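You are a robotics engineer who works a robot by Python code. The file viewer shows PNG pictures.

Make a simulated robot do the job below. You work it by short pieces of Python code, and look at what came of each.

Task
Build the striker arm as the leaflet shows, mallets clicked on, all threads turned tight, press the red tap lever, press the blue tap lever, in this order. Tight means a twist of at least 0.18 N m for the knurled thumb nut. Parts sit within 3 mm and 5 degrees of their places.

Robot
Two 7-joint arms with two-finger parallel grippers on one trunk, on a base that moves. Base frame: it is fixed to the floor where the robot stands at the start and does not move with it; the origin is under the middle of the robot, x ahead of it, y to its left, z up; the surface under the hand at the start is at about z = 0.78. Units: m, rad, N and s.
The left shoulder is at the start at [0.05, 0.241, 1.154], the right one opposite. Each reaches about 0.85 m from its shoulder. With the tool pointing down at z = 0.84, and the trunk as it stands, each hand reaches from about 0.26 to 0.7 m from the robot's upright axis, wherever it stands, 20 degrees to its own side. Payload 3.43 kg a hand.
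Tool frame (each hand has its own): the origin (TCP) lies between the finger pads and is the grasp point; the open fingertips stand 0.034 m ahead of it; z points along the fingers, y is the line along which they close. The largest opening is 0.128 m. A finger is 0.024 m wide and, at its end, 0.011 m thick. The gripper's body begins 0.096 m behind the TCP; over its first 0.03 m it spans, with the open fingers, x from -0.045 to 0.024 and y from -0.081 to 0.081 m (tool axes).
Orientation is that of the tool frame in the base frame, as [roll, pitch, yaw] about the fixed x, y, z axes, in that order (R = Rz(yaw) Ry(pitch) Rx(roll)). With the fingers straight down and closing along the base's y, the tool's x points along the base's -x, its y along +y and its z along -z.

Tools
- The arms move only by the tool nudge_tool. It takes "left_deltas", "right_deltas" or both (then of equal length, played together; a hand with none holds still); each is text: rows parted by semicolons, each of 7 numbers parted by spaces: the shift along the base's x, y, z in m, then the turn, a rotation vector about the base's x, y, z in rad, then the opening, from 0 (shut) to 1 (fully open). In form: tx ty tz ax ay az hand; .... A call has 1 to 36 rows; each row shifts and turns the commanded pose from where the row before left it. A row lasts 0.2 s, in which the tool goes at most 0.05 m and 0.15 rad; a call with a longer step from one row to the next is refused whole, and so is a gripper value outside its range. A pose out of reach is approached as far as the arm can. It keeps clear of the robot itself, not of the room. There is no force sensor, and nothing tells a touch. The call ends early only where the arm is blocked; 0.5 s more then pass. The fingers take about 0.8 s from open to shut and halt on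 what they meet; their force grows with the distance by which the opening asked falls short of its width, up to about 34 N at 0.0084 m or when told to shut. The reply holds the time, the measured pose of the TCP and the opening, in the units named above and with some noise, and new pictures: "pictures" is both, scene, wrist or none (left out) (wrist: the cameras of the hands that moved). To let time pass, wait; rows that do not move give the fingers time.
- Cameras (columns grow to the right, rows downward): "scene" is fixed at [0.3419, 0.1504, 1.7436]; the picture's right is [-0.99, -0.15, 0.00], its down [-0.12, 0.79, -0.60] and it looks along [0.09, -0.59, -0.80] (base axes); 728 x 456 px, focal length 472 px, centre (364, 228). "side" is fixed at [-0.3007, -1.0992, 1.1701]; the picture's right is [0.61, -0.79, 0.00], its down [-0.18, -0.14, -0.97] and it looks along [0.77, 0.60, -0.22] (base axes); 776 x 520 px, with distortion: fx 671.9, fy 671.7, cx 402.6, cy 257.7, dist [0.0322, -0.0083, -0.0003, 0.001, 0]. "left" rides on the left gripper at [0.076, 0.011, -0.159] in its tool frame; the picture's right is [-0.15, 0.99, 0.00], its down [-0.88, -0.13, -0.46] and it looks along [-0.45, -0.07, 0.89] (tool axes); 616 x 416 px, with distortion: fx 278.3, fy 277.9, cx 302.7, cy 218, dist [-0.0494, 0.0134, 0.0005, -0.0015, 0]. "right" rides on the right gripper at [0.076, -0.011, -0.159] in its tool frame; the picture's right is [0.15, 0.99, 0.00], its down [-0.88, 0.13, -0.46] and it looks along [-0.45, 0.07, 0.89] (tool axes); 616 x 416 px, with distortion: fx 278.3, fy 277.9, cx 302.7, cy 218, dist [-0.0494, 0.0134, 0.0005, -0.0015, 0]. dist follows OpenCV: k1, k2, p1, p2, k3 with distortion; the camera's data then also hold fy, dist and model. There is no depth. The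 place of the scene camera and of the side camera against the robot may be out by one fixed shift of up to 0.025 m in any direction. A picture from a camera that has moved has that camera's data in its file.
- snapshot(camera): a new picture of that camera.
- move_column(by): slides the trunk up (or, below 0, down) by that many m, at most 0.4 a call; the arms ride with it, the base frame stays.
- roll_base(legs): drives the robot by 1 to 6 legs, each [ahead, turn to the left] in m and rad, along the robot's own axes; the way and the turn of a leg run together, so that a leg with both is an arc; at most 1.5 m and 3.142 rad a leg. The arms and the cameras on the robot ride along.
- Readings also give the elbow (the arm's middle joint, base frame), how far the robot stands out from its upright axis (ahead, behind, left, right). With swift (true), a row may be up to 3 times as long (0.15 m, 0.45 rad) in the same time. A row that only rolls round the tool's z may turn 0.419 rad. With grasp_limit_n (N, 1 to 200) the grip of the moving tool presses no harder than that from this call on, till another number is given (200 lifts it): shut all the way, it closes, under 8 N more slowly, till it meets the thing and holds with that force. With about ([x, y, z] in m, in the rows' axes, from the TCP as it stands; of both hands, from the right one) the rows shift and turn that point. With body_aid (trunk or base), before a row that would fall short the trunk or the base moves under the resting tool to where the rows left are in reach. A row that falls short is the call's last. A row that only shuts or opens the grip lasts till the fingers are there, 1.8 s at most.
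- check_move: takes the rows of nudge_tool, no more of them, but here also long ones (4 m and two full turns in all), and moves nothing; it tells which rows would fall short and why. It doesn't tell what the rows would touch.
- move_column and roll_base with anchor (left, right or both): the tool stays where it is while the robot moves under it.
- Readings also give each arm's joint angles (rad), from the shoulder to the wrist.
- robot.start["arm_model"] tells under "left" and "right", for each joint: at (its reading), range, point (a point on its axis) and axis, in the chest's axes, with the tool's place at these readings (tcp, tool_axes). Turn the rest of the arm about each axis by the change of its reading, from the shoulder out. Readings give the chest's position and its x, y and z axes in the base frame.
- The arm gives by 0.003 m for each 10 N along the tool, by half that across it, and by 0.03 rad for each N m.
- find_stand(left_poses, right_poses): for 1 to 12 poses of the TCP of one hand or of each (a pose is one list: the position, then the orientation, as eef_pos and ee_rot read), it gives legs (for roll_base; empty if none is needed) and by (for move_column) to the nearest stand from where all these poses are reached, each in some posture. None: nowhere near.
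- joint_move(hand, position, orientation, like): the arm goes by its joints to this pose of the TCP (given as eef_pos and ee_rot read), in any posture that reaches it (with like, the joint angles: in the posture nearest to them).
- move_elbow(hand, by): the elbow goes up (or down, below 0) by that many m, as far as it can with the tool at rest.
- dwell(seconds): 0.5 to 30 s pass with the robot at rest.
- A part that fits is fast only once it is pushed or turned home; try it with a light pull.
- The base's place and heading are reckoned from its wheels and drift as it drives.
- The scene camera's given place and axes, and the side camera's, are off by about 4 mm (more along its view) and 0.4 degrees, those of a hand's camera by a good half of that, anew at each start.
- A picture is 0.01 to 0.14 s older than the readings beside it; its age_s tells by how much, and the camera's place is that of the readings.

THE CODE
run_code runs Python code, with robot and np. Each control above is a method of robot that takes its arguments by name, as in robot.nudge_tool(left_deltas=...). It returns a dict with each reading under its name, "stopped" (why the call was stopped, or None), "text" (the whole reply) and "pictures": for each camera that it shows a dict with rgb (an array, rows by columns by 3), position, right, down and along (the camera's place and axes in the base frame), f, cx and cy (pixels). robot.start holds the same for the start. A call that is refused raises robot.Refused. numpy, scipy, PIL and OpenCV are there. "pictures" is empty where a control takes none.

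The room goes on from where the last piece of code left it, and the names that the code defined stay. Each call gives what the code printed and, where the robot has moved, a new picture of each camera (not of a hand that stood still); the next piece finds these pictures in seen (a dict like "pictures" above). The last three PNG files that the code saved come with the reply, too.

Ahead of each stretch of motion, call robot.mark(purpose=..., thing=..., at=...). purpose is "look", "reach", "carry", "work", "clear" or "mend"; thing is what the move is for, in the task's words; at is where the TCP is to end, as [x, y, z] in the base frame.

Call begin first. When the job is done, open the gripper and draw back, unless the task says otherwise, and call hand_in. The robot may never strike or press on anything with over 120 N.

Request:
begin()

```text
The code runs in /workdir/runs/start0.
time_s: 0.0
left_eef_pos: [0.3714, -0.0248, 1.1408]
left_ee_rot: [-3.142, 0.0, -3.141]
left_finger_gap: 0.1279
left_joint angles: [2.054, 0.127, -1.417, 1.497, 2.046, -1.799, 1.464]
left_elbow: [0.3266, 0.2621, 1.2983]
right_eef_pos: [0.3244, -0.4642, 1.1453]
right_ee_rot: [3.141, 0.001, 3.141]
right_finger_gap: 0.128
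right_joint angles: [0.194, 2.018, 0.182, 1.754, 2.093, -1.841, 0.253]
right_elbow: [0.043, -0.5199, 1.2898]
trunk travel left (down, up): [-0.325, 0.076]
robot x, y, heading: [-0.0009, -0.002, -0.003]
stands out: [0.417, 0.28, 0.319, 0.586]
chest position: [-0.0013, 0.0002, 1.1538]
chest axes: [[1.0, 0.0, 0.0], [0.0, 1.0, 0.0], [0.0, 0.0, 1.0]]
at 0 s; pictures: scene, right, left, side
```

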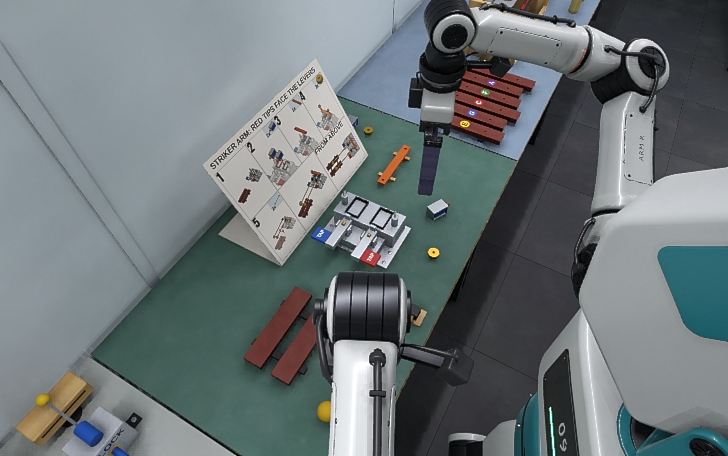

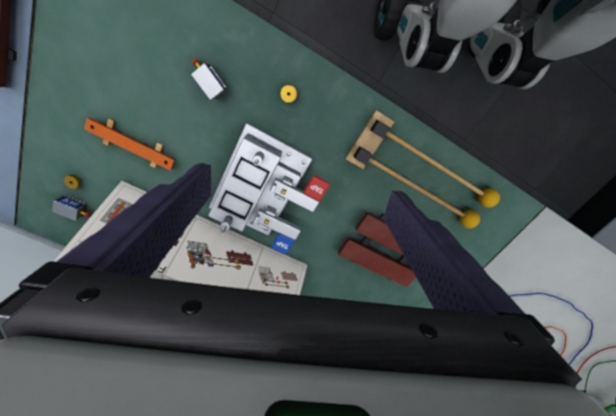

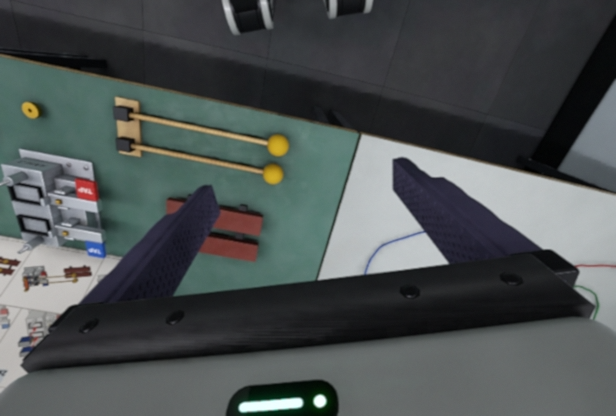

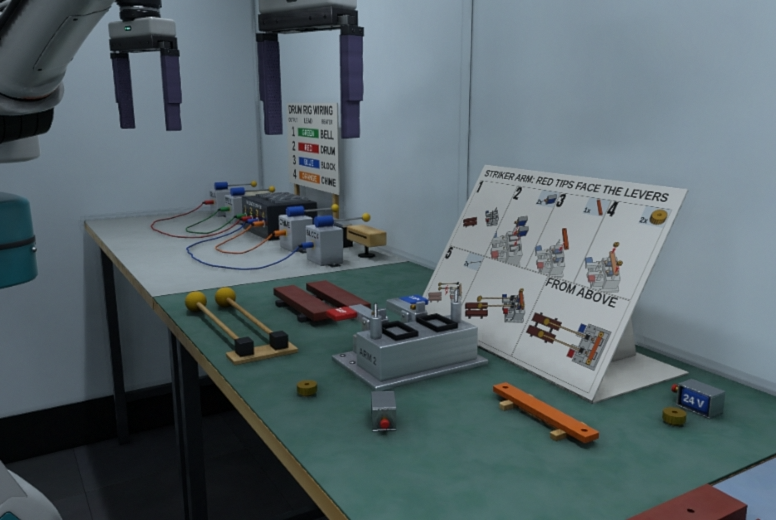

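```python
import cv2, json
from PIL import Image
print(robot.start.keys())
P=robot.start['pictures']
for k,v in P.items():
    print(k,{a:(b if a!='rgb' else b.shape) for a,b in v.items()})
    Image.fromarray(v['rgb']).save(f'/workdir/s0_{k}.png')
def crop(p,box,s,name):
    im=Image.fromarray(p['rgb'] if isinstance(p,dict) else p).crop(box)
    im=im.resize((int(im.width*s),int(im.height*s)),Image.LANCZOS); im.save(name)
crop(P['side'],(410,150,700,410),4,'a.png')
crop(P['scene'],(190,50,380,275),5,'b.png')
print(robot.start['arm_model'])
```

```text
dict_keys(['stopped', 'text', 'time_s', 'left_eef_pos', 'left_ee_rot', 'left_finger_gap', 'left_joint angles', 'left_elbow', 'right_eef_pos', 'right_ee_rot', 'right_finger_gap', 'right_joint angles', 'right_elbow', 'trunk travel left (down, up)', 'robot x, y, heading', 'stands out', 'chest position', 'chest axes', 'pictures', 'arm_model'])
scene {'position': array([0.3419, 0.1504, 1.7436]), 'right': array([-0.988 , -0.1545,  0.    ]), 'down': array([-0.1236,  0.7905, -0.5999]), 'along': array([ 0.0927, -0.5927, -0.8001]), 'f': 472.2, 'cx': 364.0, 'cy': 228.0, 'age_s': 0.021, 'rgb': (456, 728, 3)}
right {'position': array([ 0.2477, -0.4749,  1.3046]), 'right': array([-1.453e-01,  9.894e-01,  3.000e-04]), 'down': array([0.8808, 0.1292, 0.4555]), 'along': array([ 0.4506,  0.0665, -0.8903]), 'f': 278.3, 'cx': 302.7, 'cy': 218.0, 'fy': 277.9, 'dist': array([-0.0494,  0.0134,  0.0005, -0.0015,  0.    ]), 'model': 'radial', 'age_s': 0.046, 'rgb': (416, 616, 3)}
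left {'position': array([ 0.2944, -0.0139,  1.3005]), 'right': array([ 1.446e-01,  9.894e-01, -4.000e-04]), 'down': array([ 0.8804, -0.1286,  0.4565]), 'along': array([ 0.4516, -0.0664, -0.8898]), 'f': 278.3, 'cx': 302.7, 'cy': 218.0, 'fy': 277.9, 'dist': array([-0.0494,  0.0134,  0.0005, -0.0015,  0.    ]), 'model': 'radial', 'age_s': 0.03, 'rgb': (416, 616, 3)}
side {'position': array([-0.3007, -1.0992,  1.1701]), 'right': array([ 0.6131, -0.79  ,  0.    ]), 'down': array([-0.1773, -0.1376, -0.9745]), 'along': array([ 0.7699,  0.5974, -0.2244]), 'f': 671.9, 'cx': 402.6, 'cy': 257.7, 'fy': 671.7, 'dist': array([ 0.0322, -0.0083, -0.0003,  0.001 ,  0.    ]), 'model': 'radial', 'age_s': 0.037, 'rgb': (520, 776, 3)}
{'left': {'at': [2.05373, 0.12741, -1.41773, 1.49819, 2.04553, -1.79909, 1.46381], 'range': [[-1.15192, 2.96706], [-0.40143, 2.56563], [-2.56563, 2.56563], [0.03491, 2.51327], [-2.86234, 2.86234], [-2.00713, 2.00713], [-3.00197, 3.00197]], 'point': [[0.05, 0.1767, 0.0], [0.05, 0.2411, 0.0], [0.1317, 0.253, 0.0428], [0.3231, 0.2609, 0.1467], [0.3506, 0.1719, 0.1773], [0.3718, -0.0257, 0.2234], [0.3718, -0.0257, 0.1684]], 'axis': [[0.0, -1.0, 0.0], [-0.4644, 0.0, 0.8856], [-0.8785, -0.127, -0.4606], [0.4761, -0.1512, -0.8663], [-0.104, 0.9685, -0.2262], [-0.9943, -0.1068, -0.0001], [-0.0001, 0.0, 1.0]], 'slides': [False, False, False, False, False, False, False], 'tcp': [0.3718, -0.0257, -0.0126], 'tool_axes': [[-1.0, -0.0001, -0.0001], [-0.0001, 1.0, 0.0], [0.0001, 0.0, -1.0]]}, 'right': {'at': [0.19391, 2.0176, 0.18204, 1.75353, 2.09265, -1.8408, 0.25237], 'range': [[-1.15192, 2.96706], [-0.40143, 2.56563], [-2.56563, 2.56563], [0.03491, 2.51327], [-2.86234, 2.86234], [-2.00713, 2.00713], [-3.00197, 3.00197]], 'point': [[0.05, -0.1768, 0.0], [0.05, -0.2412, 0.0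], [0.0423, -0.325, 0.0394], [0.0429, -0.5192, 0.1384], [0.1342, -0.5135, 0.1736], [0.3246, -0.4644, 0.2281], [0.3246, -0.4644, 0.1731]], 'axis': [[0.0, -1.0, 0.0], [-0.9813, 0.0, -0.1927], [-0.0833, -0.9018, 0.424], [-0.3485, 0.4249, 0.8355], [0.9332, 0.2407, 0.2668], [0.2498, -0.9683, 0.0], [0.0001, 0.0, -1.0]], 'slides': [False, False, False, False, False, False, False], 'tcp': [0.3246, -0.4644, -0.0079], 'tool_axes': [[-1.0, 0.0, -0.0001], [0.0, 1.0, 0.0], [0.0001, 0.0, -1.0]]}}
at 0 s; pictures: s0_side.png, a.png, b.png
```

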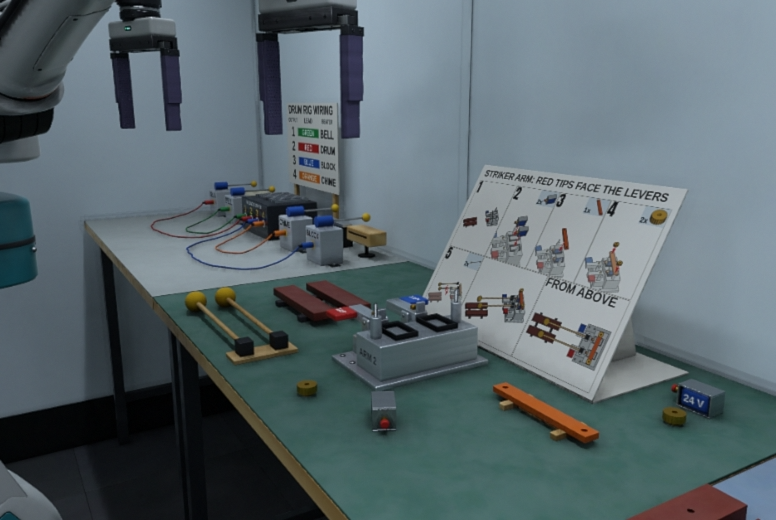

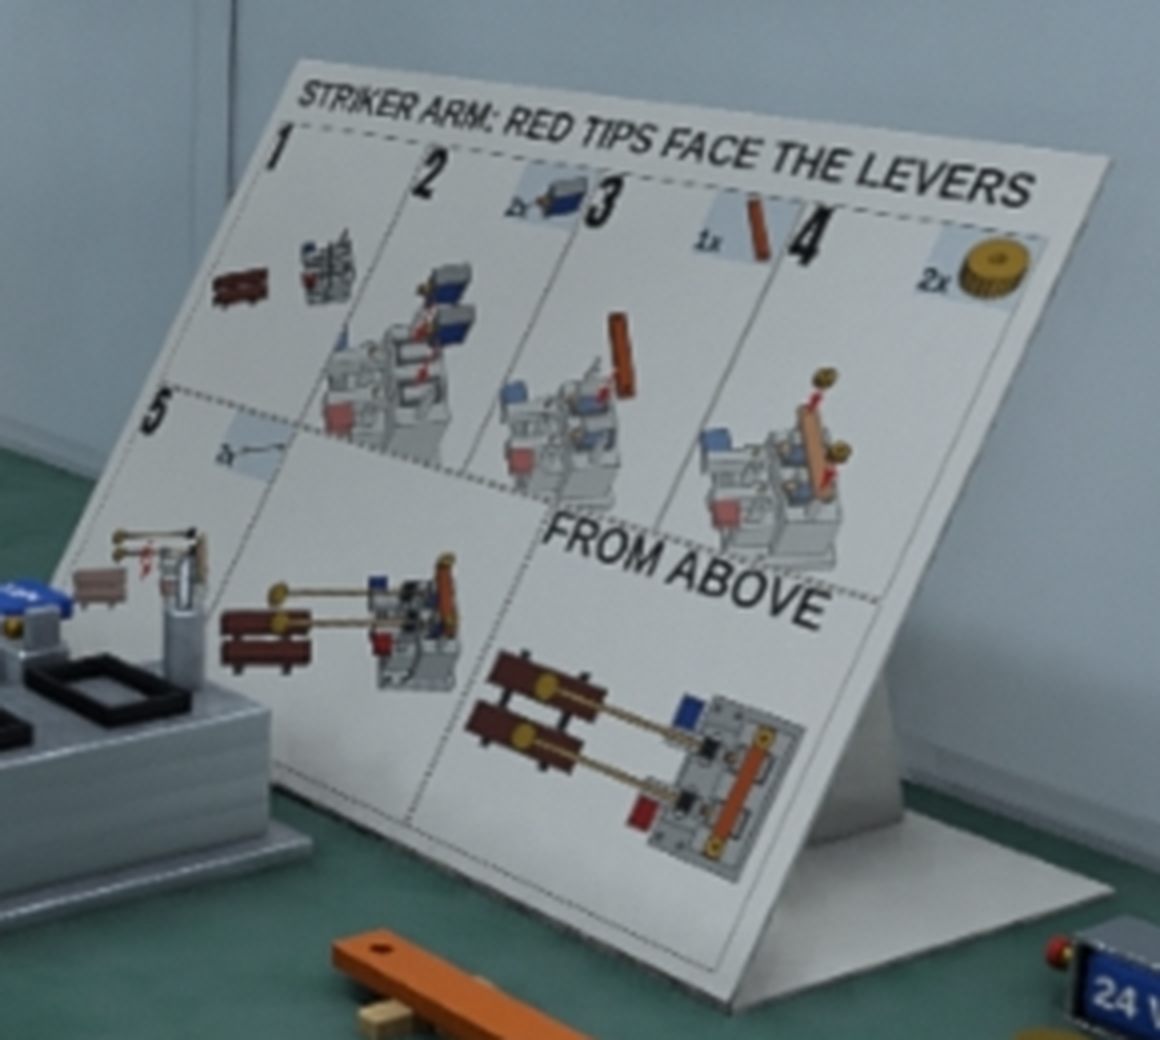

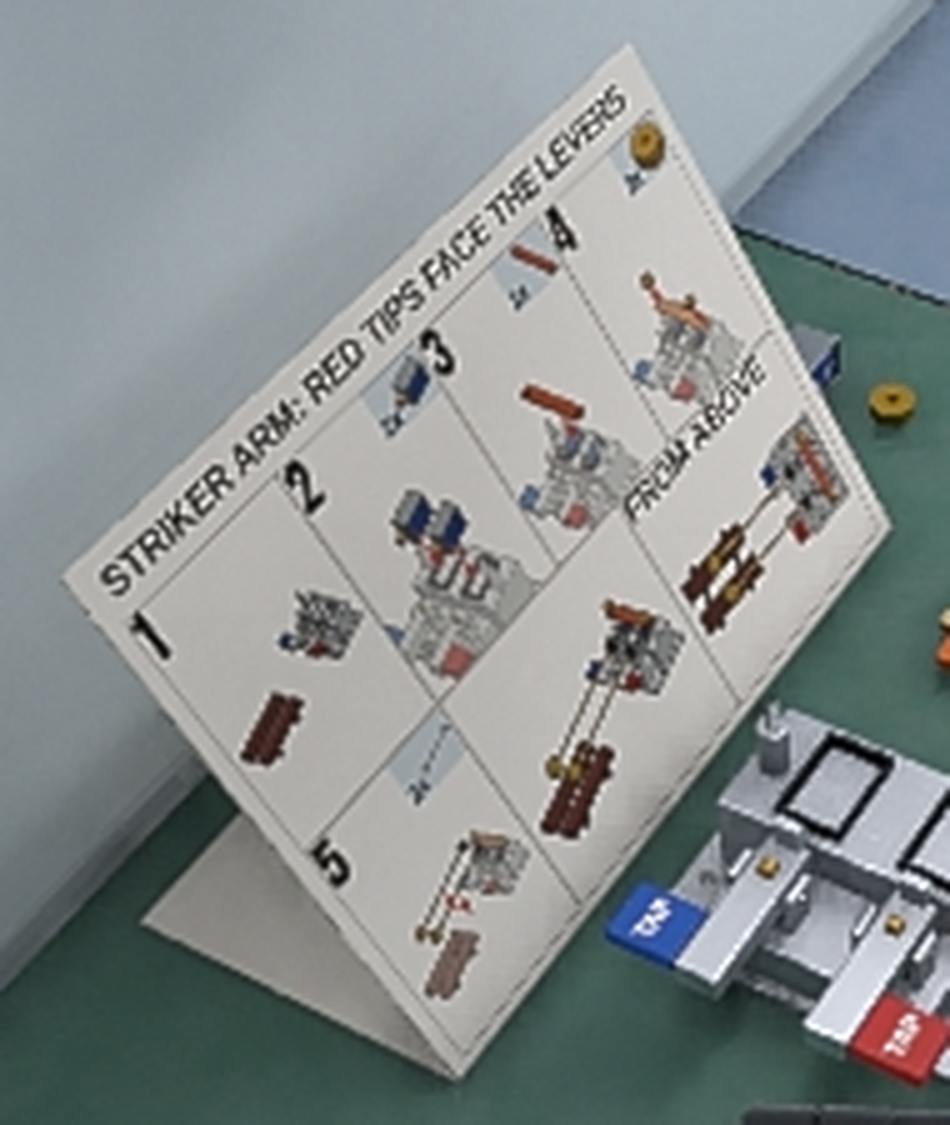

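```python
r=robot.snapshot(camera='scene'); print(r.keys(), r['text'])
def avg(cam,n=8):
    ims=[]
    for i in range(n):
        p=robot.snapshot(camera=cam)['pictures'][cam]; ims.append(p['rgb'].astype(float))
    q=dict(p); q['rgb']=np.clip(np.mean(ims,0)+.5,0,255).astype(np.uint8); return q
A0={c:avg(c) for c in ['scene','side','left','right']}
crop(A0['scene'],(295,120,465,290),6,'a.png')
crop(A0['side'],(170,260,500,440),4,'b.png')
crop(A0['right'],(30,40,350,270),4,'c.png')
```

```text
dict_keys(['stopped', 'text', 'taken', 'pictures']) taken
at 0 s; pictures: a.png, b.png, c.png
```

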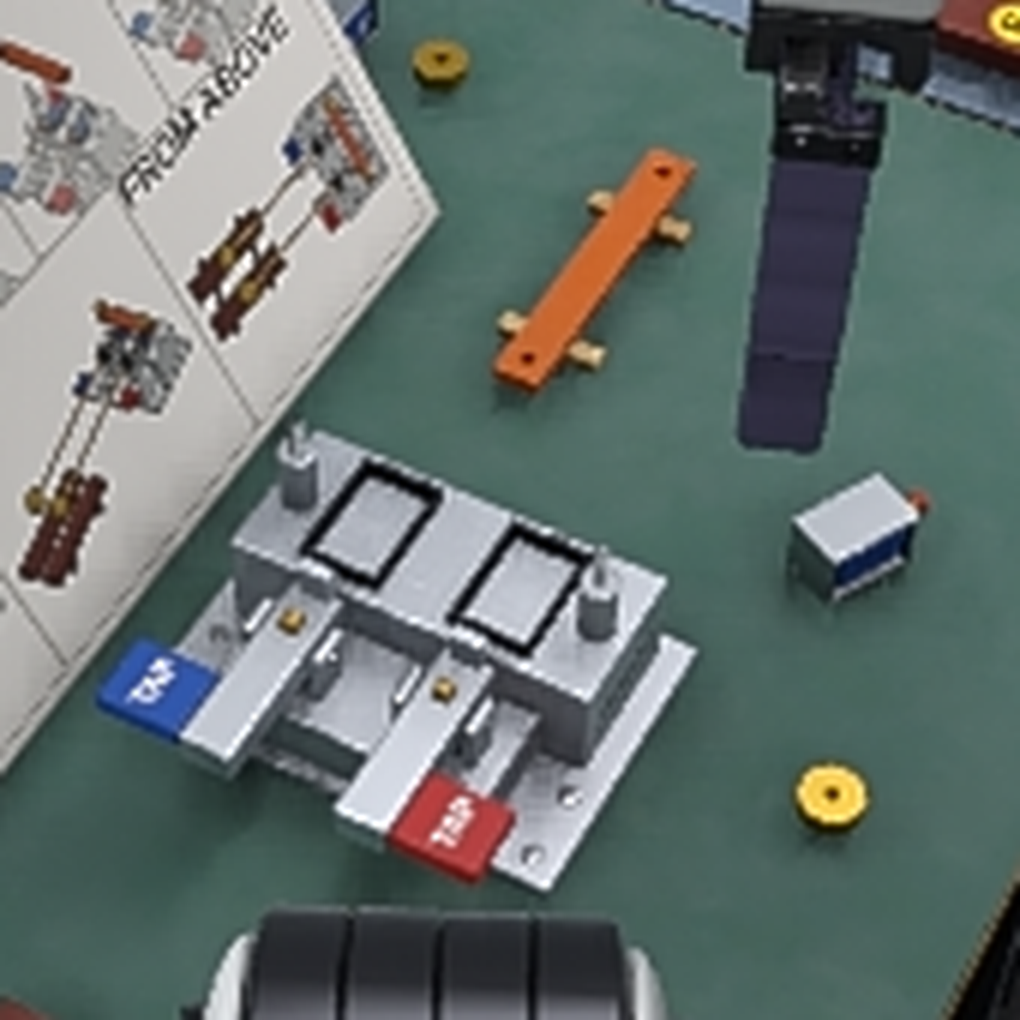

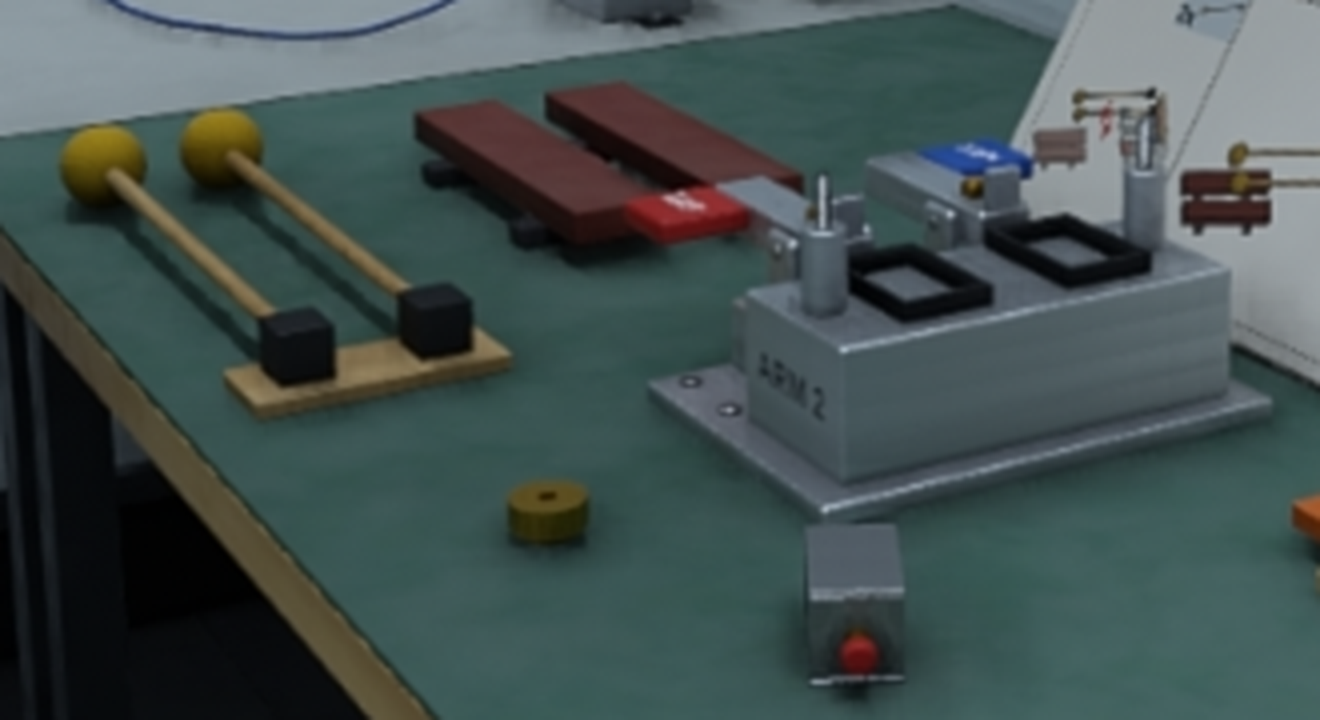

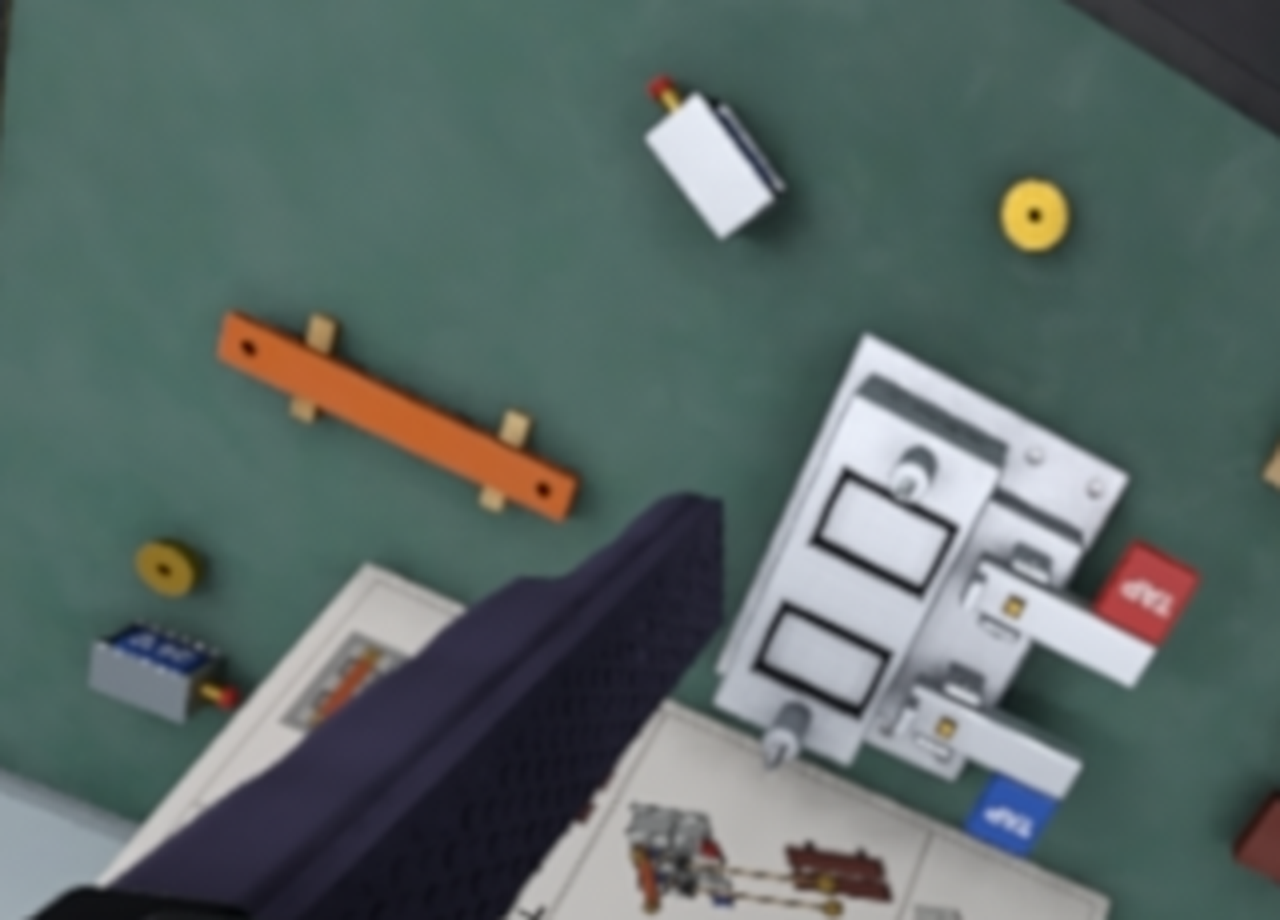

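```python
from scipy.spatial.transform import Rotation as Rot
from scipy.optimize import least_squares
np.set_printoptions(precision=4,suppress=True,linewidth=150)
def Kd(p):
    K=np.array([[p['f'],0,p['cx']],[0,p.get('fy',p['f']),p['cy']],[0,0,1.]]); return K,np.array(p.get('dist',np.zeros(5)),float)
def Rc(p): return np.array([p['right'],p['down'],p['along']],float)
def ray(p,u,v):
    K,d=Kd(p); x=cv2.undistortPoints(np.array([[[u,v]]],float),K,d)[0,0]
    w=Rc(p).T@np.array([x[0],x[1],1]); return np.array(p['position'],float),w/np.linalg.norm(w)
def onz(p,u,v,z):
    o,w=ray(p,u,v); return o+w*(z-o[2])/w[2]
def proj(p,X):
    X=np.atleast_2d(np.array(X,float)); K,d=Kd(p)
    Y=(X-np.array(p['position']))@Rc(p).T
    return cv2.projectPoints(Y,np.zeros(3),np.zeros(3),K,d)[0][:,0,:]
def tri(obs):
    A=np.zeros((3,3));b=np.zeros(3)
    for p,u,v in obs:
        o,w=ray(p,u,v);M=np.eye(3)-np.outer(w,w);A+=M;b+=M@o
    X=np.linalg.solve(A,b); return X,[proj(p,X)[0]-[u,v] for p,u,v in obs]
def rect(p,pts,name,W=1400,H=1000):
    Hm=cv2.getPerspectiveTransform(np.float32(pts),np.float32([[0,0],[W,0],[W,H],[0,H]]))
    Image.fromarray(cv2.warpPerspective(p['rgb'],Hm,(W,H),flags=cv2.INTER_LANCZOS4)).save(name)
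rect(A0['side'],[(485,164),(688,189),(593,402),(410,323)],'a.png')
rect(A0['scene'],[(202.5,165),(315.5,58.5),(368,155),(281.5,265.5)],'b.png')
crop(A0['left'],(0,70,310,380),4,'c.png')
```

```text
at 0 s; pictures: a.png, b.png, c.png
```

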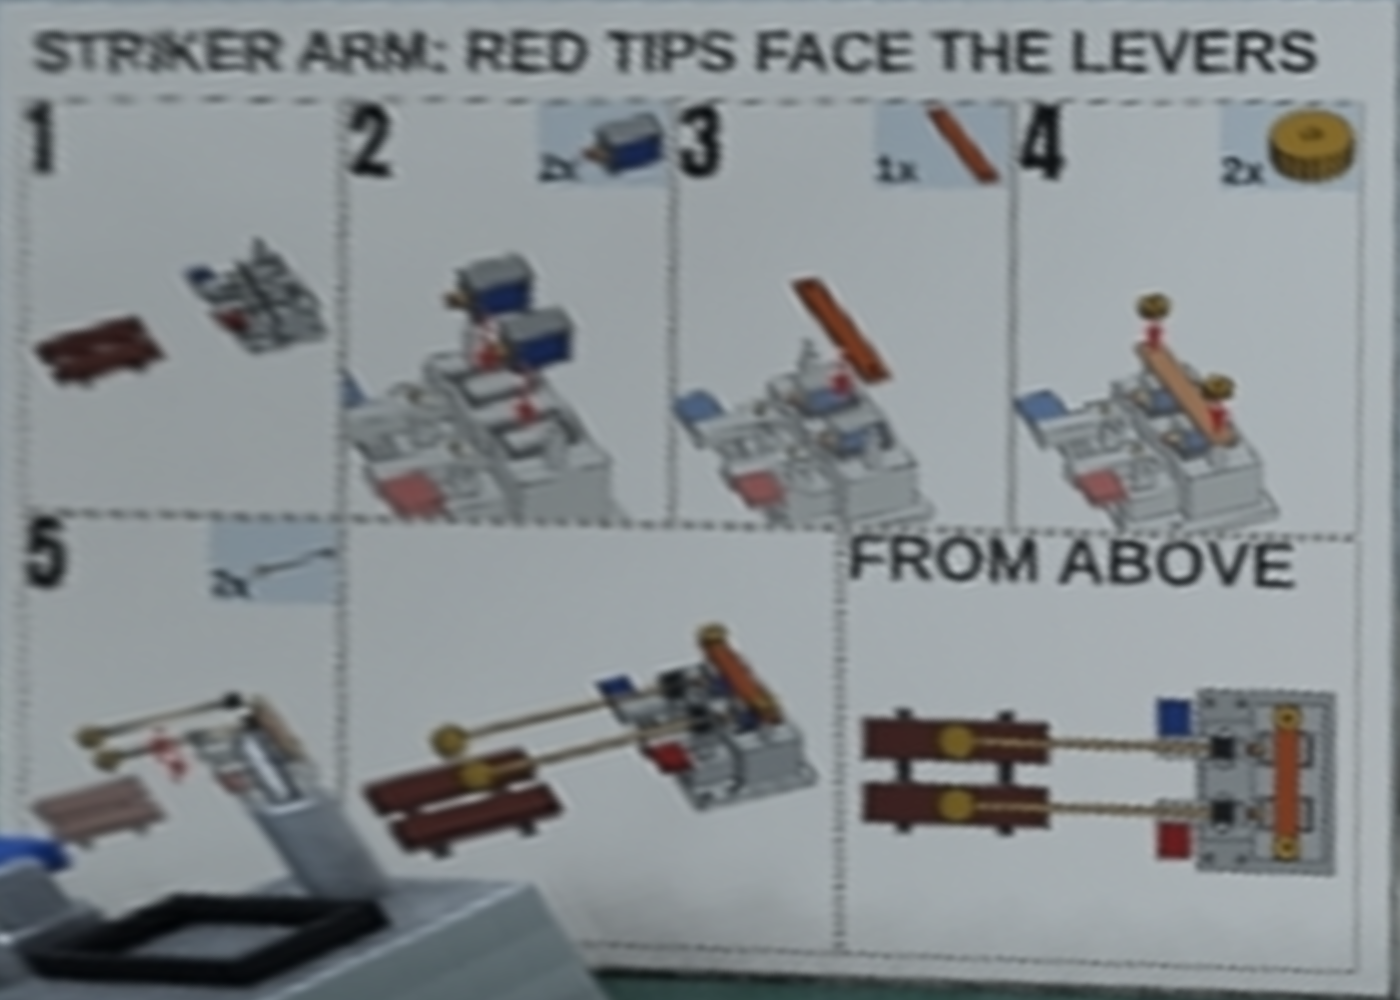

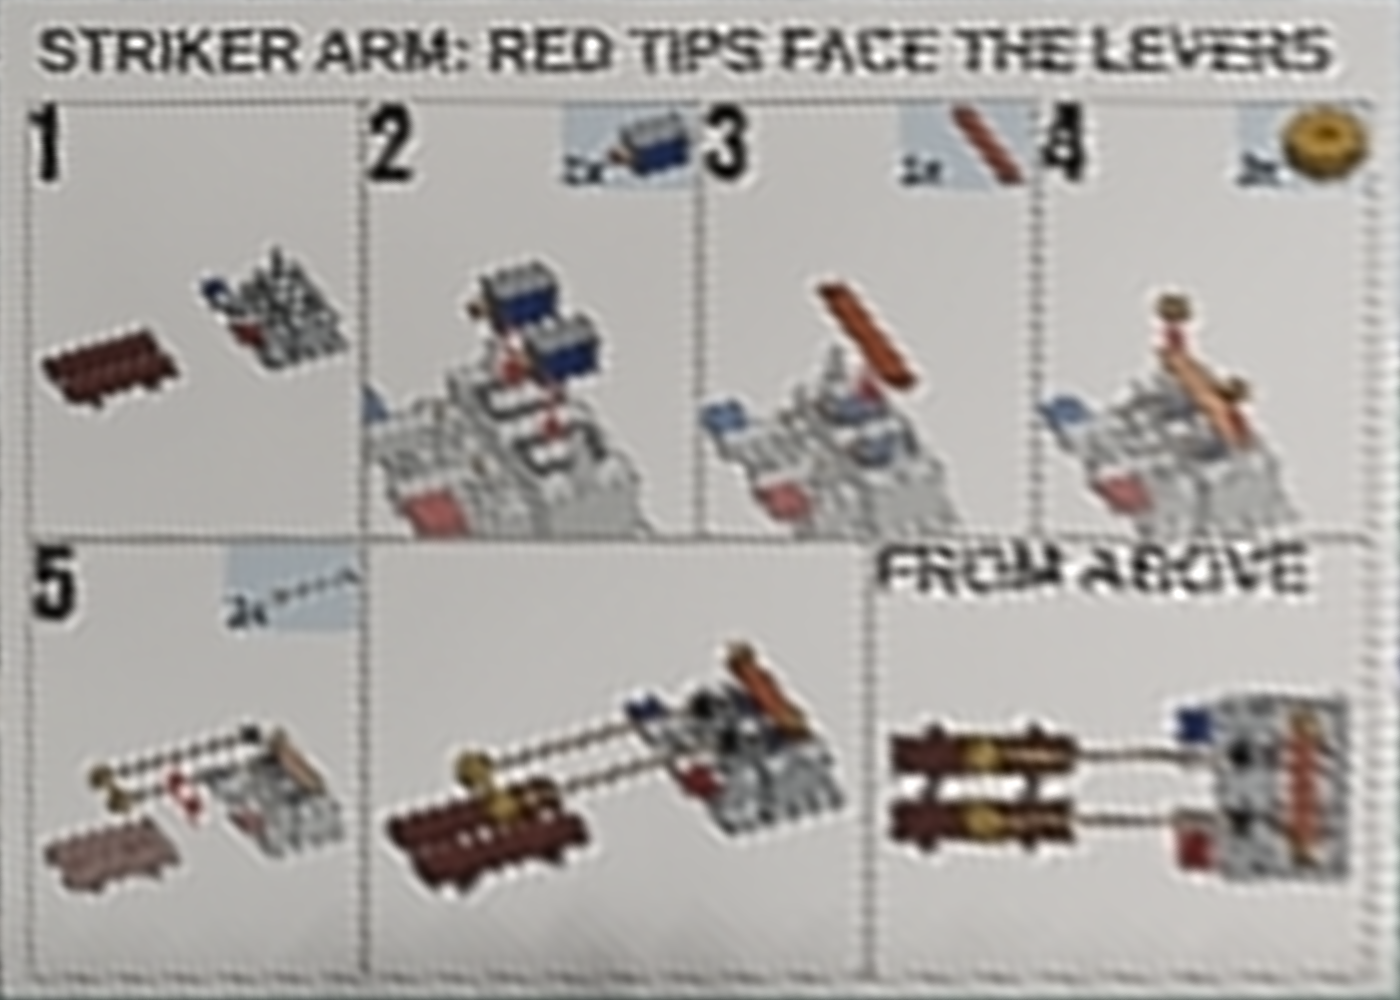

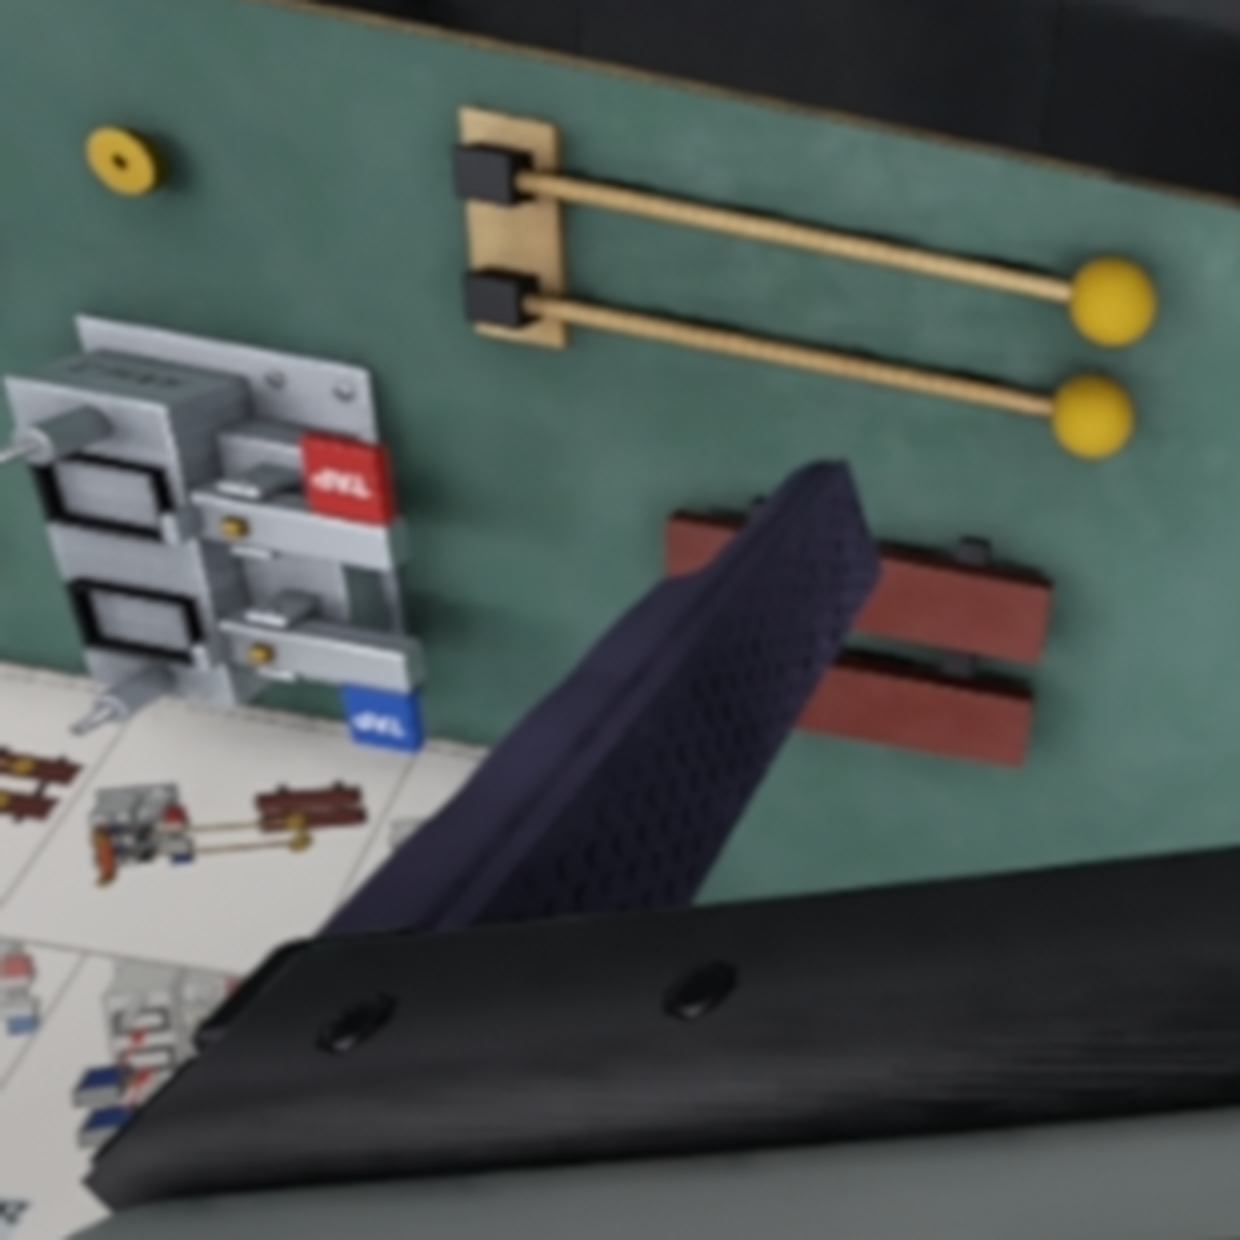

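```python
def cp(x0,y0,s): return lambda X,Y:(x0+(X+.5)/s-.5,y0+(Y+.5)/s-.5)
sc=cp(295,120,6); rg=cp(30,40,4); sd=cp(170,260,4); lf=cp(0,70,4)
OBS={
'nutA':{'scene':sc(832,794),'right':rg(1034,215),'side':sd(548,495),'left':lf(120,161)},
'nutB':{'scene':sc(441,59),'right':rg(164,569),'side':(674.5,411)},
'barN':{'scene':sc(527,358),'right':rg(543,489),'side':(410+380/4-.4,150+947/4-.4)},
'barF':{'scene':sc(662,172),'right':rg(249,347)},
'plNB':{'scene':sc(697,652),'right':rg(866,334),'side':sd(825,511),'left':lf(78,316)},
'plNF':{'scene':sc(548,889),'right':rg(1130,476),'side':sd(650,387),'left':lf(370,369)},
'bkNB':{'scene':sc(666,579),'right':rg(857,396),'side':sd(842,349),'left':lf(6,378)},
'bkNF':{'scene':sc(587,702),'right':rg(1003,467),'side':sd(749,293),'left':lf(166,404)},
'bkFB':{'scene':sc(316,431),'right':rg(714,704),'side':sd(1229,268)},
'bkFF':{'scene':sc(233,541),'right':rg(850,765)},
'pegR':{'scene':sc(444,686),'right':rg(1014,606),'left':lf(231,526)},
'pegB':{'scene':sc(291,617),'right':rg(946,727),'left':lf(260,653)},
'head1':{'side':sd(103,164),'left':lf(1112,301),'right':(489.5,197.5)},
'head2':{'side':sd(221,148),'left':lf(1092,416),'right':(470.5,219)},
'solA1':{'scene':sc(793,520),'right':rg(722,239),'side':sd(897,526)},
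'solA2':{'scene':sc(879,475),'right':rg(645,138),'side':sd(904,594)},
'solA3':{'scene':sc(918,514),'right':rg(697,92),'side':sd(808,597)},
'solA4':{'scene':sc(834,562),'right':rg(775,197),'side':sd(808,526)},
'studN':{'scene':sc(603,548),'side':sd(824,175)},
'studF':{'scene':sc(300,422),'side':sd(1146,118),'left':lf(78,728),'right':rg(770,768)},
'redO':{'scene':sc(473,872),'right':rg(1199,574),'left':lf(385,446)},
'bluO':{'scene':sc(97,692),'right':rg(1023,857),'left':lf(421,752)},
}
def adj(p,d):
    q=dict(p); q['position']=np.array(p['position'])+d[:3]
    R=Rot.from_rotvec(d[3:6]).as_matrix()
    for k in ['right','down','along']: q[k]=R@np.array(p[k])
    return q
cams=['scene','side','left','right']; names=list(OBS)
X0=np.array([tri([(A0[c],*uv) for c,uv in OBS[n].items()])[0] for n in names])
def res(x):
    D=x[:24].reshape(4,6); sh=x[24:27]; X=x[27:].reshape(-1,3)
    C={c:adj(A0[c],D[i]+(np.r_[sh,0,0,0] if i<2 else 0)) for i,c in enumerate(cams)}
    r=[]
    for n,Xi in zip(names,X):
        for c,uv in OBS[n].items(): r+=list((proj(C[c],Xi)[0]-uv)/0.5)
    for i in range(4):
        s=1 if i<2 else .6
        r+=list(D[i,:3]/(.003*s))+list(D[i,3:]/(.005*s))
    r+=list(sh/.015)
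    return np.array(r)
s=least_squares(res,np.r_[np.zeros(27),X0.ravel()],loss='soft_l1')
print(s.x[:24].reshape(4,6),s.x[24:27],np.abs(s.fun).max(),np.sqrt((s.fun**2).mean()))
PT=dict(zip(names,s.x[27:].reshape(-1,3)))
for n in names: print(n,PT[n])
D0=s.x[:24].reshape(4,6).copy(); D0[:2,:3]+=s.x[24:27]
C0={c:adj(A0[c],D0[i]) for i,c in enumerate(cams)}
```

```text
[[-0.0006  0.0011 -0.0001  0.0012  0.0023 -0.003 ]
 [ 0.0006 -0.001  -0.0002 -0.0019  0.0023  0.0014]
 [ 0.0007 -0.0008  0.0011 -0.0015 -0.0053 -0.0006]
 [-0.0007  0.0008 -0.0009  0.001   0.002   0.0006]] [ 0.0012  0.0021 -0.0092] 3.03845597311431 0.5187901811960282
nutA [ 0.273  -0.4935  0.7992]
nutB [ 0.4888 -0.8963  0.7986]
barN [ 0.4214 -0.7048  0.8009]
barF [ 0.3744 -0.8345  0.7979]
plNB [ 0.3326 -0.5617  0.7913]
plNF [ 0.3796 -0.4362  0.7898]
bkNB [ 0.3489 -0.5559  0.8422]
bkNF [ 0.3716 -0.4932  0.841 ]
bkFB [ 0.5002 -0.6133  0.8413]
bkFF [ 0.5237 -0.5495  0.8417]
pegR [ 0.4265 -0.4811  0.8553]
pegB [ 0.4906 -0.5052  0.8542]
head1 [ 0.3991 -0.0756  0.8049]
head2 [ 0.4503 -0.0944  0.8044]
solA1 [ 0.2993 -0.6188  0.8137]
solA2 [ 0.265  -0.6492  0.8133]
solA3 [ 0.2463 -0.6288  0.8135]
solA4 [ 0.2808 -0.5981  0.8144]
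studN [ 0.3731 -0.5284  0.8912]
studF [ 0.5005 -0.5752  0.8905]
redO [ 0.4047 -0.4031  0.8426]
bluO [ 0.5606 -0.4617  0.847 ]
at 0 s; pictures: none, as the robot has not moved
```

```python
O=(PT['studN']+PT['studF'])/2; O[2]=0
ev=PT['bkFB']-PT['bkNB']+PT['bkFF']-PT['bkNF']+PT['studF']-PT['studN']; ev[2]=0; ev/=np.linalg.norm(ev)
eu=np.array([-ev[1],ev[0],0]); print(O,np.degrees(np.arctan2(ev[1],ev[0])))
def uv(X): X=np.array(X)-O; return np.array([X@eu,X@ev,X[2]])
for n in names: print(n,uv(PT[n]))
S,Sd,L,Rr=C0['scene'],C0['side'],C0['left'],C0['right']
for nm,a,b in [('TL',(202.5,165),(485,164)),('TR',(315.5,58.5),(688,189)),('BR',(368,155),(593,402))]:
    X,e=tri([(S,*a),(Sd,*b)]); print(nm,X,uv(X),e)
print('BL',uv(onz(S,281.5,265.5,.786)))
for q in [(517,162),(470,262),(400,388)]: print('edge',uv(onz(S,*q,.785)))
for q in [(155,297),(350,518)]: print('edge side',uv(onz(Sd,*q,.785)))
for q in [(247,32),(350,15)]: print('wheel',onz(L,*q,.08))
for q in [(440,70),(520,87),(385,38)]: print('wheel',onz(Rr,*q,.08))
print('leg',uv(onz(Sd,122,441,0)), uv(onz(S,455,298,0)))
crop(A0['right'],(330,0,616,130),4,'a.png')
crop(A0['scene'],(380,200,728,456),3,'b.png')
crop(A0['side'],(470,350,760,470),4.5,'c.png')
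```

```text
[ 0.4368 -0.5518  0.    ] -20.416877849200247
nutA [-0.0025 -0.1739  0.7992]
nutB [-0.3048  0.1689  0.7986]
barN [-0.1488  0.0389  0.8009]
barF [-0.2867  0.0402  0.7979]
plNB [-0.0457 -0.0942  0.7913]
plNF [ 0.0883 -0.0939  0.7898]
bkNB [-0.0346 -0.0809  0.8422]
bkNF [ 0.0321 -0.0815  0.841 ]
bkFB [-0.0355  0.0809  0.8413]
bkFF [0.0325 0.0807 0.8417]
pegR [ 0.0626 -0.0343  0.8553]
pegB [0.0624 0.0342 0.8542]
head1 [ 0.4331 -0.2015  0.8049]
head2 [ 0.4333 -0.1469  0.8044]
solA1 [-0.1108 -0.1055  0.8137]
solA2 [-0.1513 -0.127   0.8133]
solA3 [-0.1387 -0.1517  0.8135]
solA4 [-0.0978 -0.13    0.8144]
studN [-0.0003 -0.0679  0.8912]
studF [0.0003 0.0679 0.8905]
redO [ 0.1281 -0.0819  0.8426]
bluO [0.1275 0.0845 0.847 ]
TL [ 0.7642 -0.4603  1.0484] [0.1999 0.2749 1.0484] [array([-0.0656, -0.1585]), array([-0.0763,  0.1156])]
TR [ 0.6171 -0.8533  1.0483] [-0.2197  0.2741  1.0483] [array([-0.0096, -0.0388]), array([-0.0008,  0.0366])]
BR [ 0.4755 -0.8021  0.7877] [-0.2211  0.1235  0.7877] [array([0.047 , 0.1098]), array([ 0.2697, -0.1877])]
BL [0.2003 0.1252 0.786 ]
edge [-0.4038 -0.2528  0.785 ]
edge [-0.0274 -0.2605  0.785 ]
edge [ 0.3218 -0.2485  0.785 ]
edge side [ 0.5674 -0.245   0.785 ]
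edge side [-0.2733 -0.2503  0.785 ]
wheel [ 0.1182 -0.1993  0.08  ]
wheel [0.12   0.1851 0.08  ]
wheel [0.1318 0.0619 0.08  ]
wheel [0.1355 0.4144 0.08  ]
wheel [ 0.0613 -0.1842  0.08  ]
leg [ 1.5796 -0.2015  0.    ] [-0.3739 -0.2103  0.    ]
at 0 s; pictures: a.png, b.png, c.png
```

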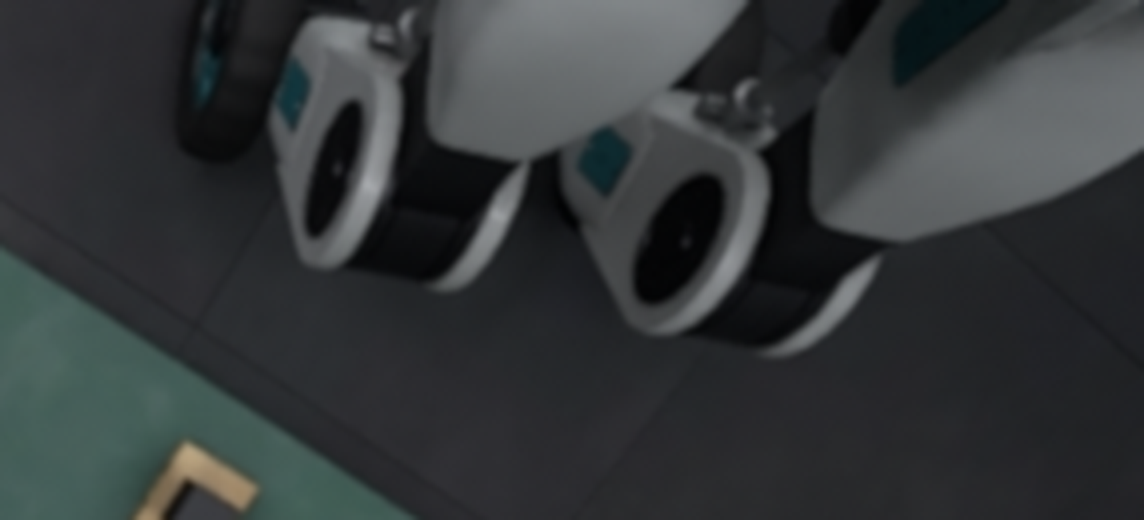

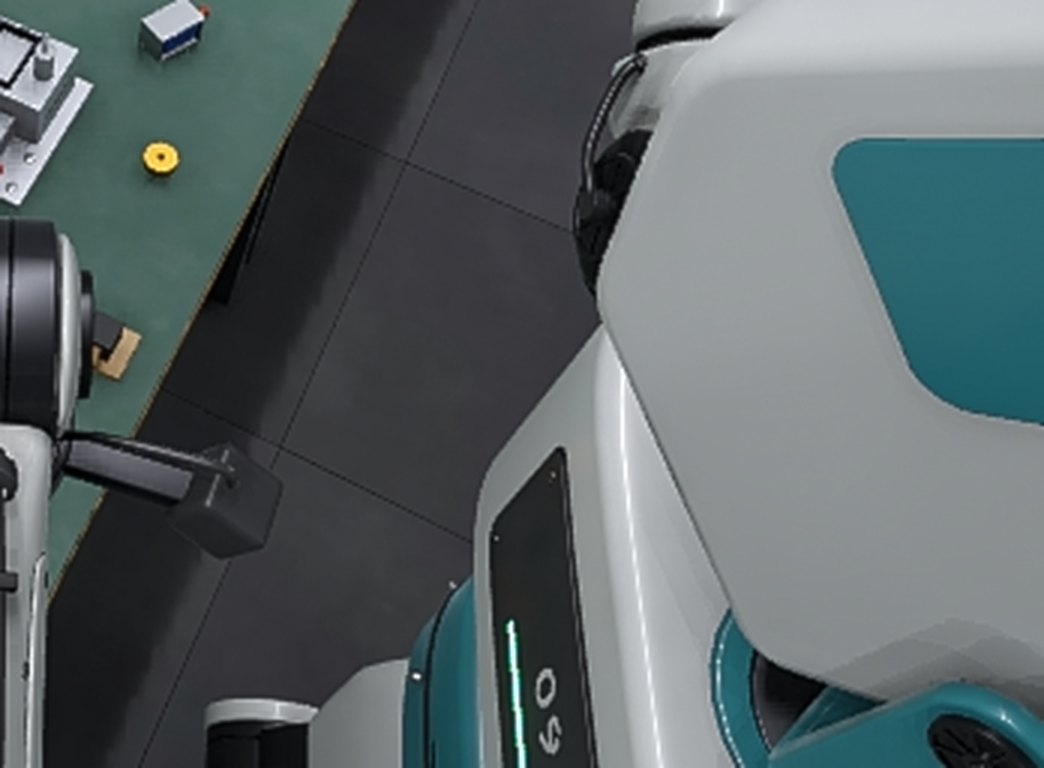

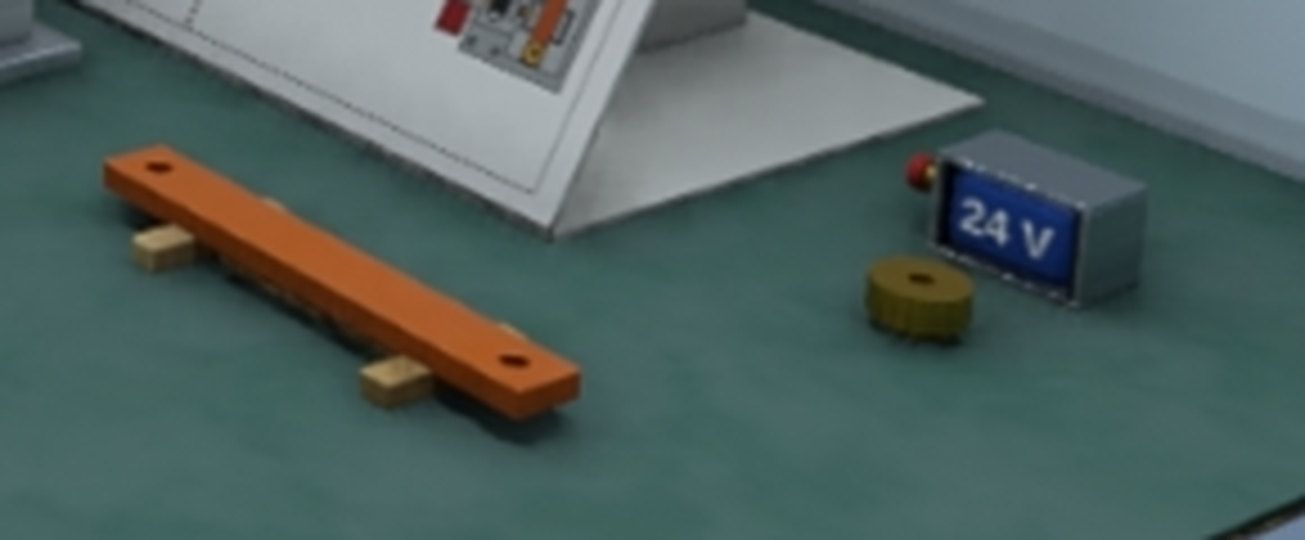

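```python
s2=cp(470,350,4.5)
for nm,a,b in [('solB_NR',s2(1086,207),rg(94,644)),('solB_NF',s2(938,155),rg(192,680)),('solB_FR',s2(1146,187),rg(91,685)),('solB_FF',s2(1000,132),rg(183,722)),('tipB',s2(920,171),rg(229,698)),('barF',s2(513,360),rg(249,347)),('barN',s2(159,167),rg(543,489))]:
    X,e=tri([(Sd,*a),(Rr,*b)]); PT[nm]=X; print(nm,X,uv(X),e)
for nm,a,b in [('hub1',sd(296,317),lf(483,175)),('hub2',sd(435,292),lf(492,299))]:
    X,e=tri([(Sd,*a),(L,*b)]); PT[nm]=X;print(nm,X,uv(X),e)
X,e=tri([(Sd,*sd(859,656)),(Rr,*rg(661,90)),(S,*sc(919,501))]); print('tipA',X,uv(X),e)
# robot knees
for a,b in [((330+320/4,265/4),(232,32)),((330+450/4,290/4),(268,27)),((330+660/4,333/4),(330,15))]:
    print(tri([(Rr,*a),(L,*b)]))
AM=robot.start['arm_model']
def fk(side,q):
    m=AM[side]; R=np.eye(3); t=np.zeros(3); pts=[]
    for i in range(7):
        a=np.array(m['axis'][i]); a=a/np.linalg.norm(a); p=np.array(m['point'][i])
        pts.append(R@p+t)
        Ri=Rot.from_rotvec(a*(q[i]-m['at'][i])).as_matrix()
        t=R@(p-Ri@p)+t; R=R@Ri
    return R@np.array(m['tcp'])+t, R@np.array(m['tool_axes']).T, pts
for s_ in ['left','right']:
    p,R,pts=fk(s_,AM[s_]['at']); print(p,np.linalg.norm(pts[3]-pts[1]),np.linalg.norm(pts[5]-pts[3]),np.linalg.norm(p-pts[5]))
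    q=np.array(AM[s_]['at'])
    for e in [0.035,.3,.6,1.,1.5,2,2.5]:
        q[3]=e; pts=fk(s_,q)[2]; print(e,np.linalg.norm(pts[5]-pts[1]))
```

```text
solB_NR [ 0.5259 -0.9267  0.8142] [-0.3203  0.2142  0.8142] [array([ 0.4201, -0.3522]), array([ 0.3248, -0.1917])]
solB_NF [ 0.5411 -0.8842  0.8118] [-0.2752  0.2137  0.8118] [array([ 0.089 , -0.0535]), array([ 0.0531, -0.0315])]
solB_FR [ 0.5504 -0.9355  0.8134] [-0.32    0.2403  0.8134] [array([ 0.1199, -0.0864]), array([ 0.081 , -0.0473])]
solB_FF [ 0.566  -0.8937  0.8127] [-0.2754  0.2404  0.8127] [array([0.0014, 0.0233]), array([-0.0169,  0.0131])]
tipB [ 0.5557 -0.8764  0.8   ] [-0.2628  0.2246  0.8   ] [array([ 0.3285, -0.2591]), array([ 0.2355, -0.1554])]
barF [ 0.3735 -0.8322  0.8007] [-0.2849  0.0385  0.8007] [array([ 0.1214, -0.0606]), array([ 0.0721, -0.033 ])]
barN [ 0.4213 -0.7052  0.8005] [-0.1492  0.039   0.8005] [array([ 0.0967, -0.0398]), array([ 0.0512, -0.0286])]
hub1 [ 0.3049 -0.3269  0.8143] [ 0.1647 -0.2021  0.8143] [array([-0.317 ,  0.1516]), array([-0.044 ,  0.3433])]
hub2 [ 0.3553 -0.3462  0.8139] [ 0.1642 -0.1481  0.8139] [array([-0.6112,  0.3585]), array([-0.1758,  0.609 ])]
tipA [ 0.2466 -0.6475  0.8009] [-0.1561 -0.1449  0.8009] [array([ 0.3204, -0.2985]), array([-0.0782, -0.7701]), array([-0.3436,  0.1229])]
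(array([ 0.1679, -0.1835,  0.4441]), [array([ 0.4976, -1.1616]), array([0.2201, 1.3588])])
(array([ 0.1695, -0.0879,  0.4434]), [array([ 0.2501, -0.5157]), array([0.0769, 0.634 ])])
(array([0.1682, 0.0745, 0.442 ]), [array([ 0.7306, -1.2156]), array([-0.0297,  1.5798])])
[ 0.3718 -0.0257 -0.0126] 0.310638922223214 0.3006561823744857 0.236
0.035 0.6105924220720246
0.3 0.6091124228637812
0.6 0.5945629462204379
1.0 0.5544991480839752
1.5 0.47361784659841394
2 0.3633124291081856
2.5 0.23047370147710797
[ 0.3246 -0.4644 -0.0079] 0.3106267374196884 0.3006726126536968 0.236
0.035 0.6105939375150159
0.3 0.6091214684396773
0.6 0.5945802980446834
1.0 0.5545269010992292
1.5 0.47365692541558263
2 0.3633602660531275
2.5 0.23052698030850854
at 0 s; pictures: none, as the robot has not moved
```

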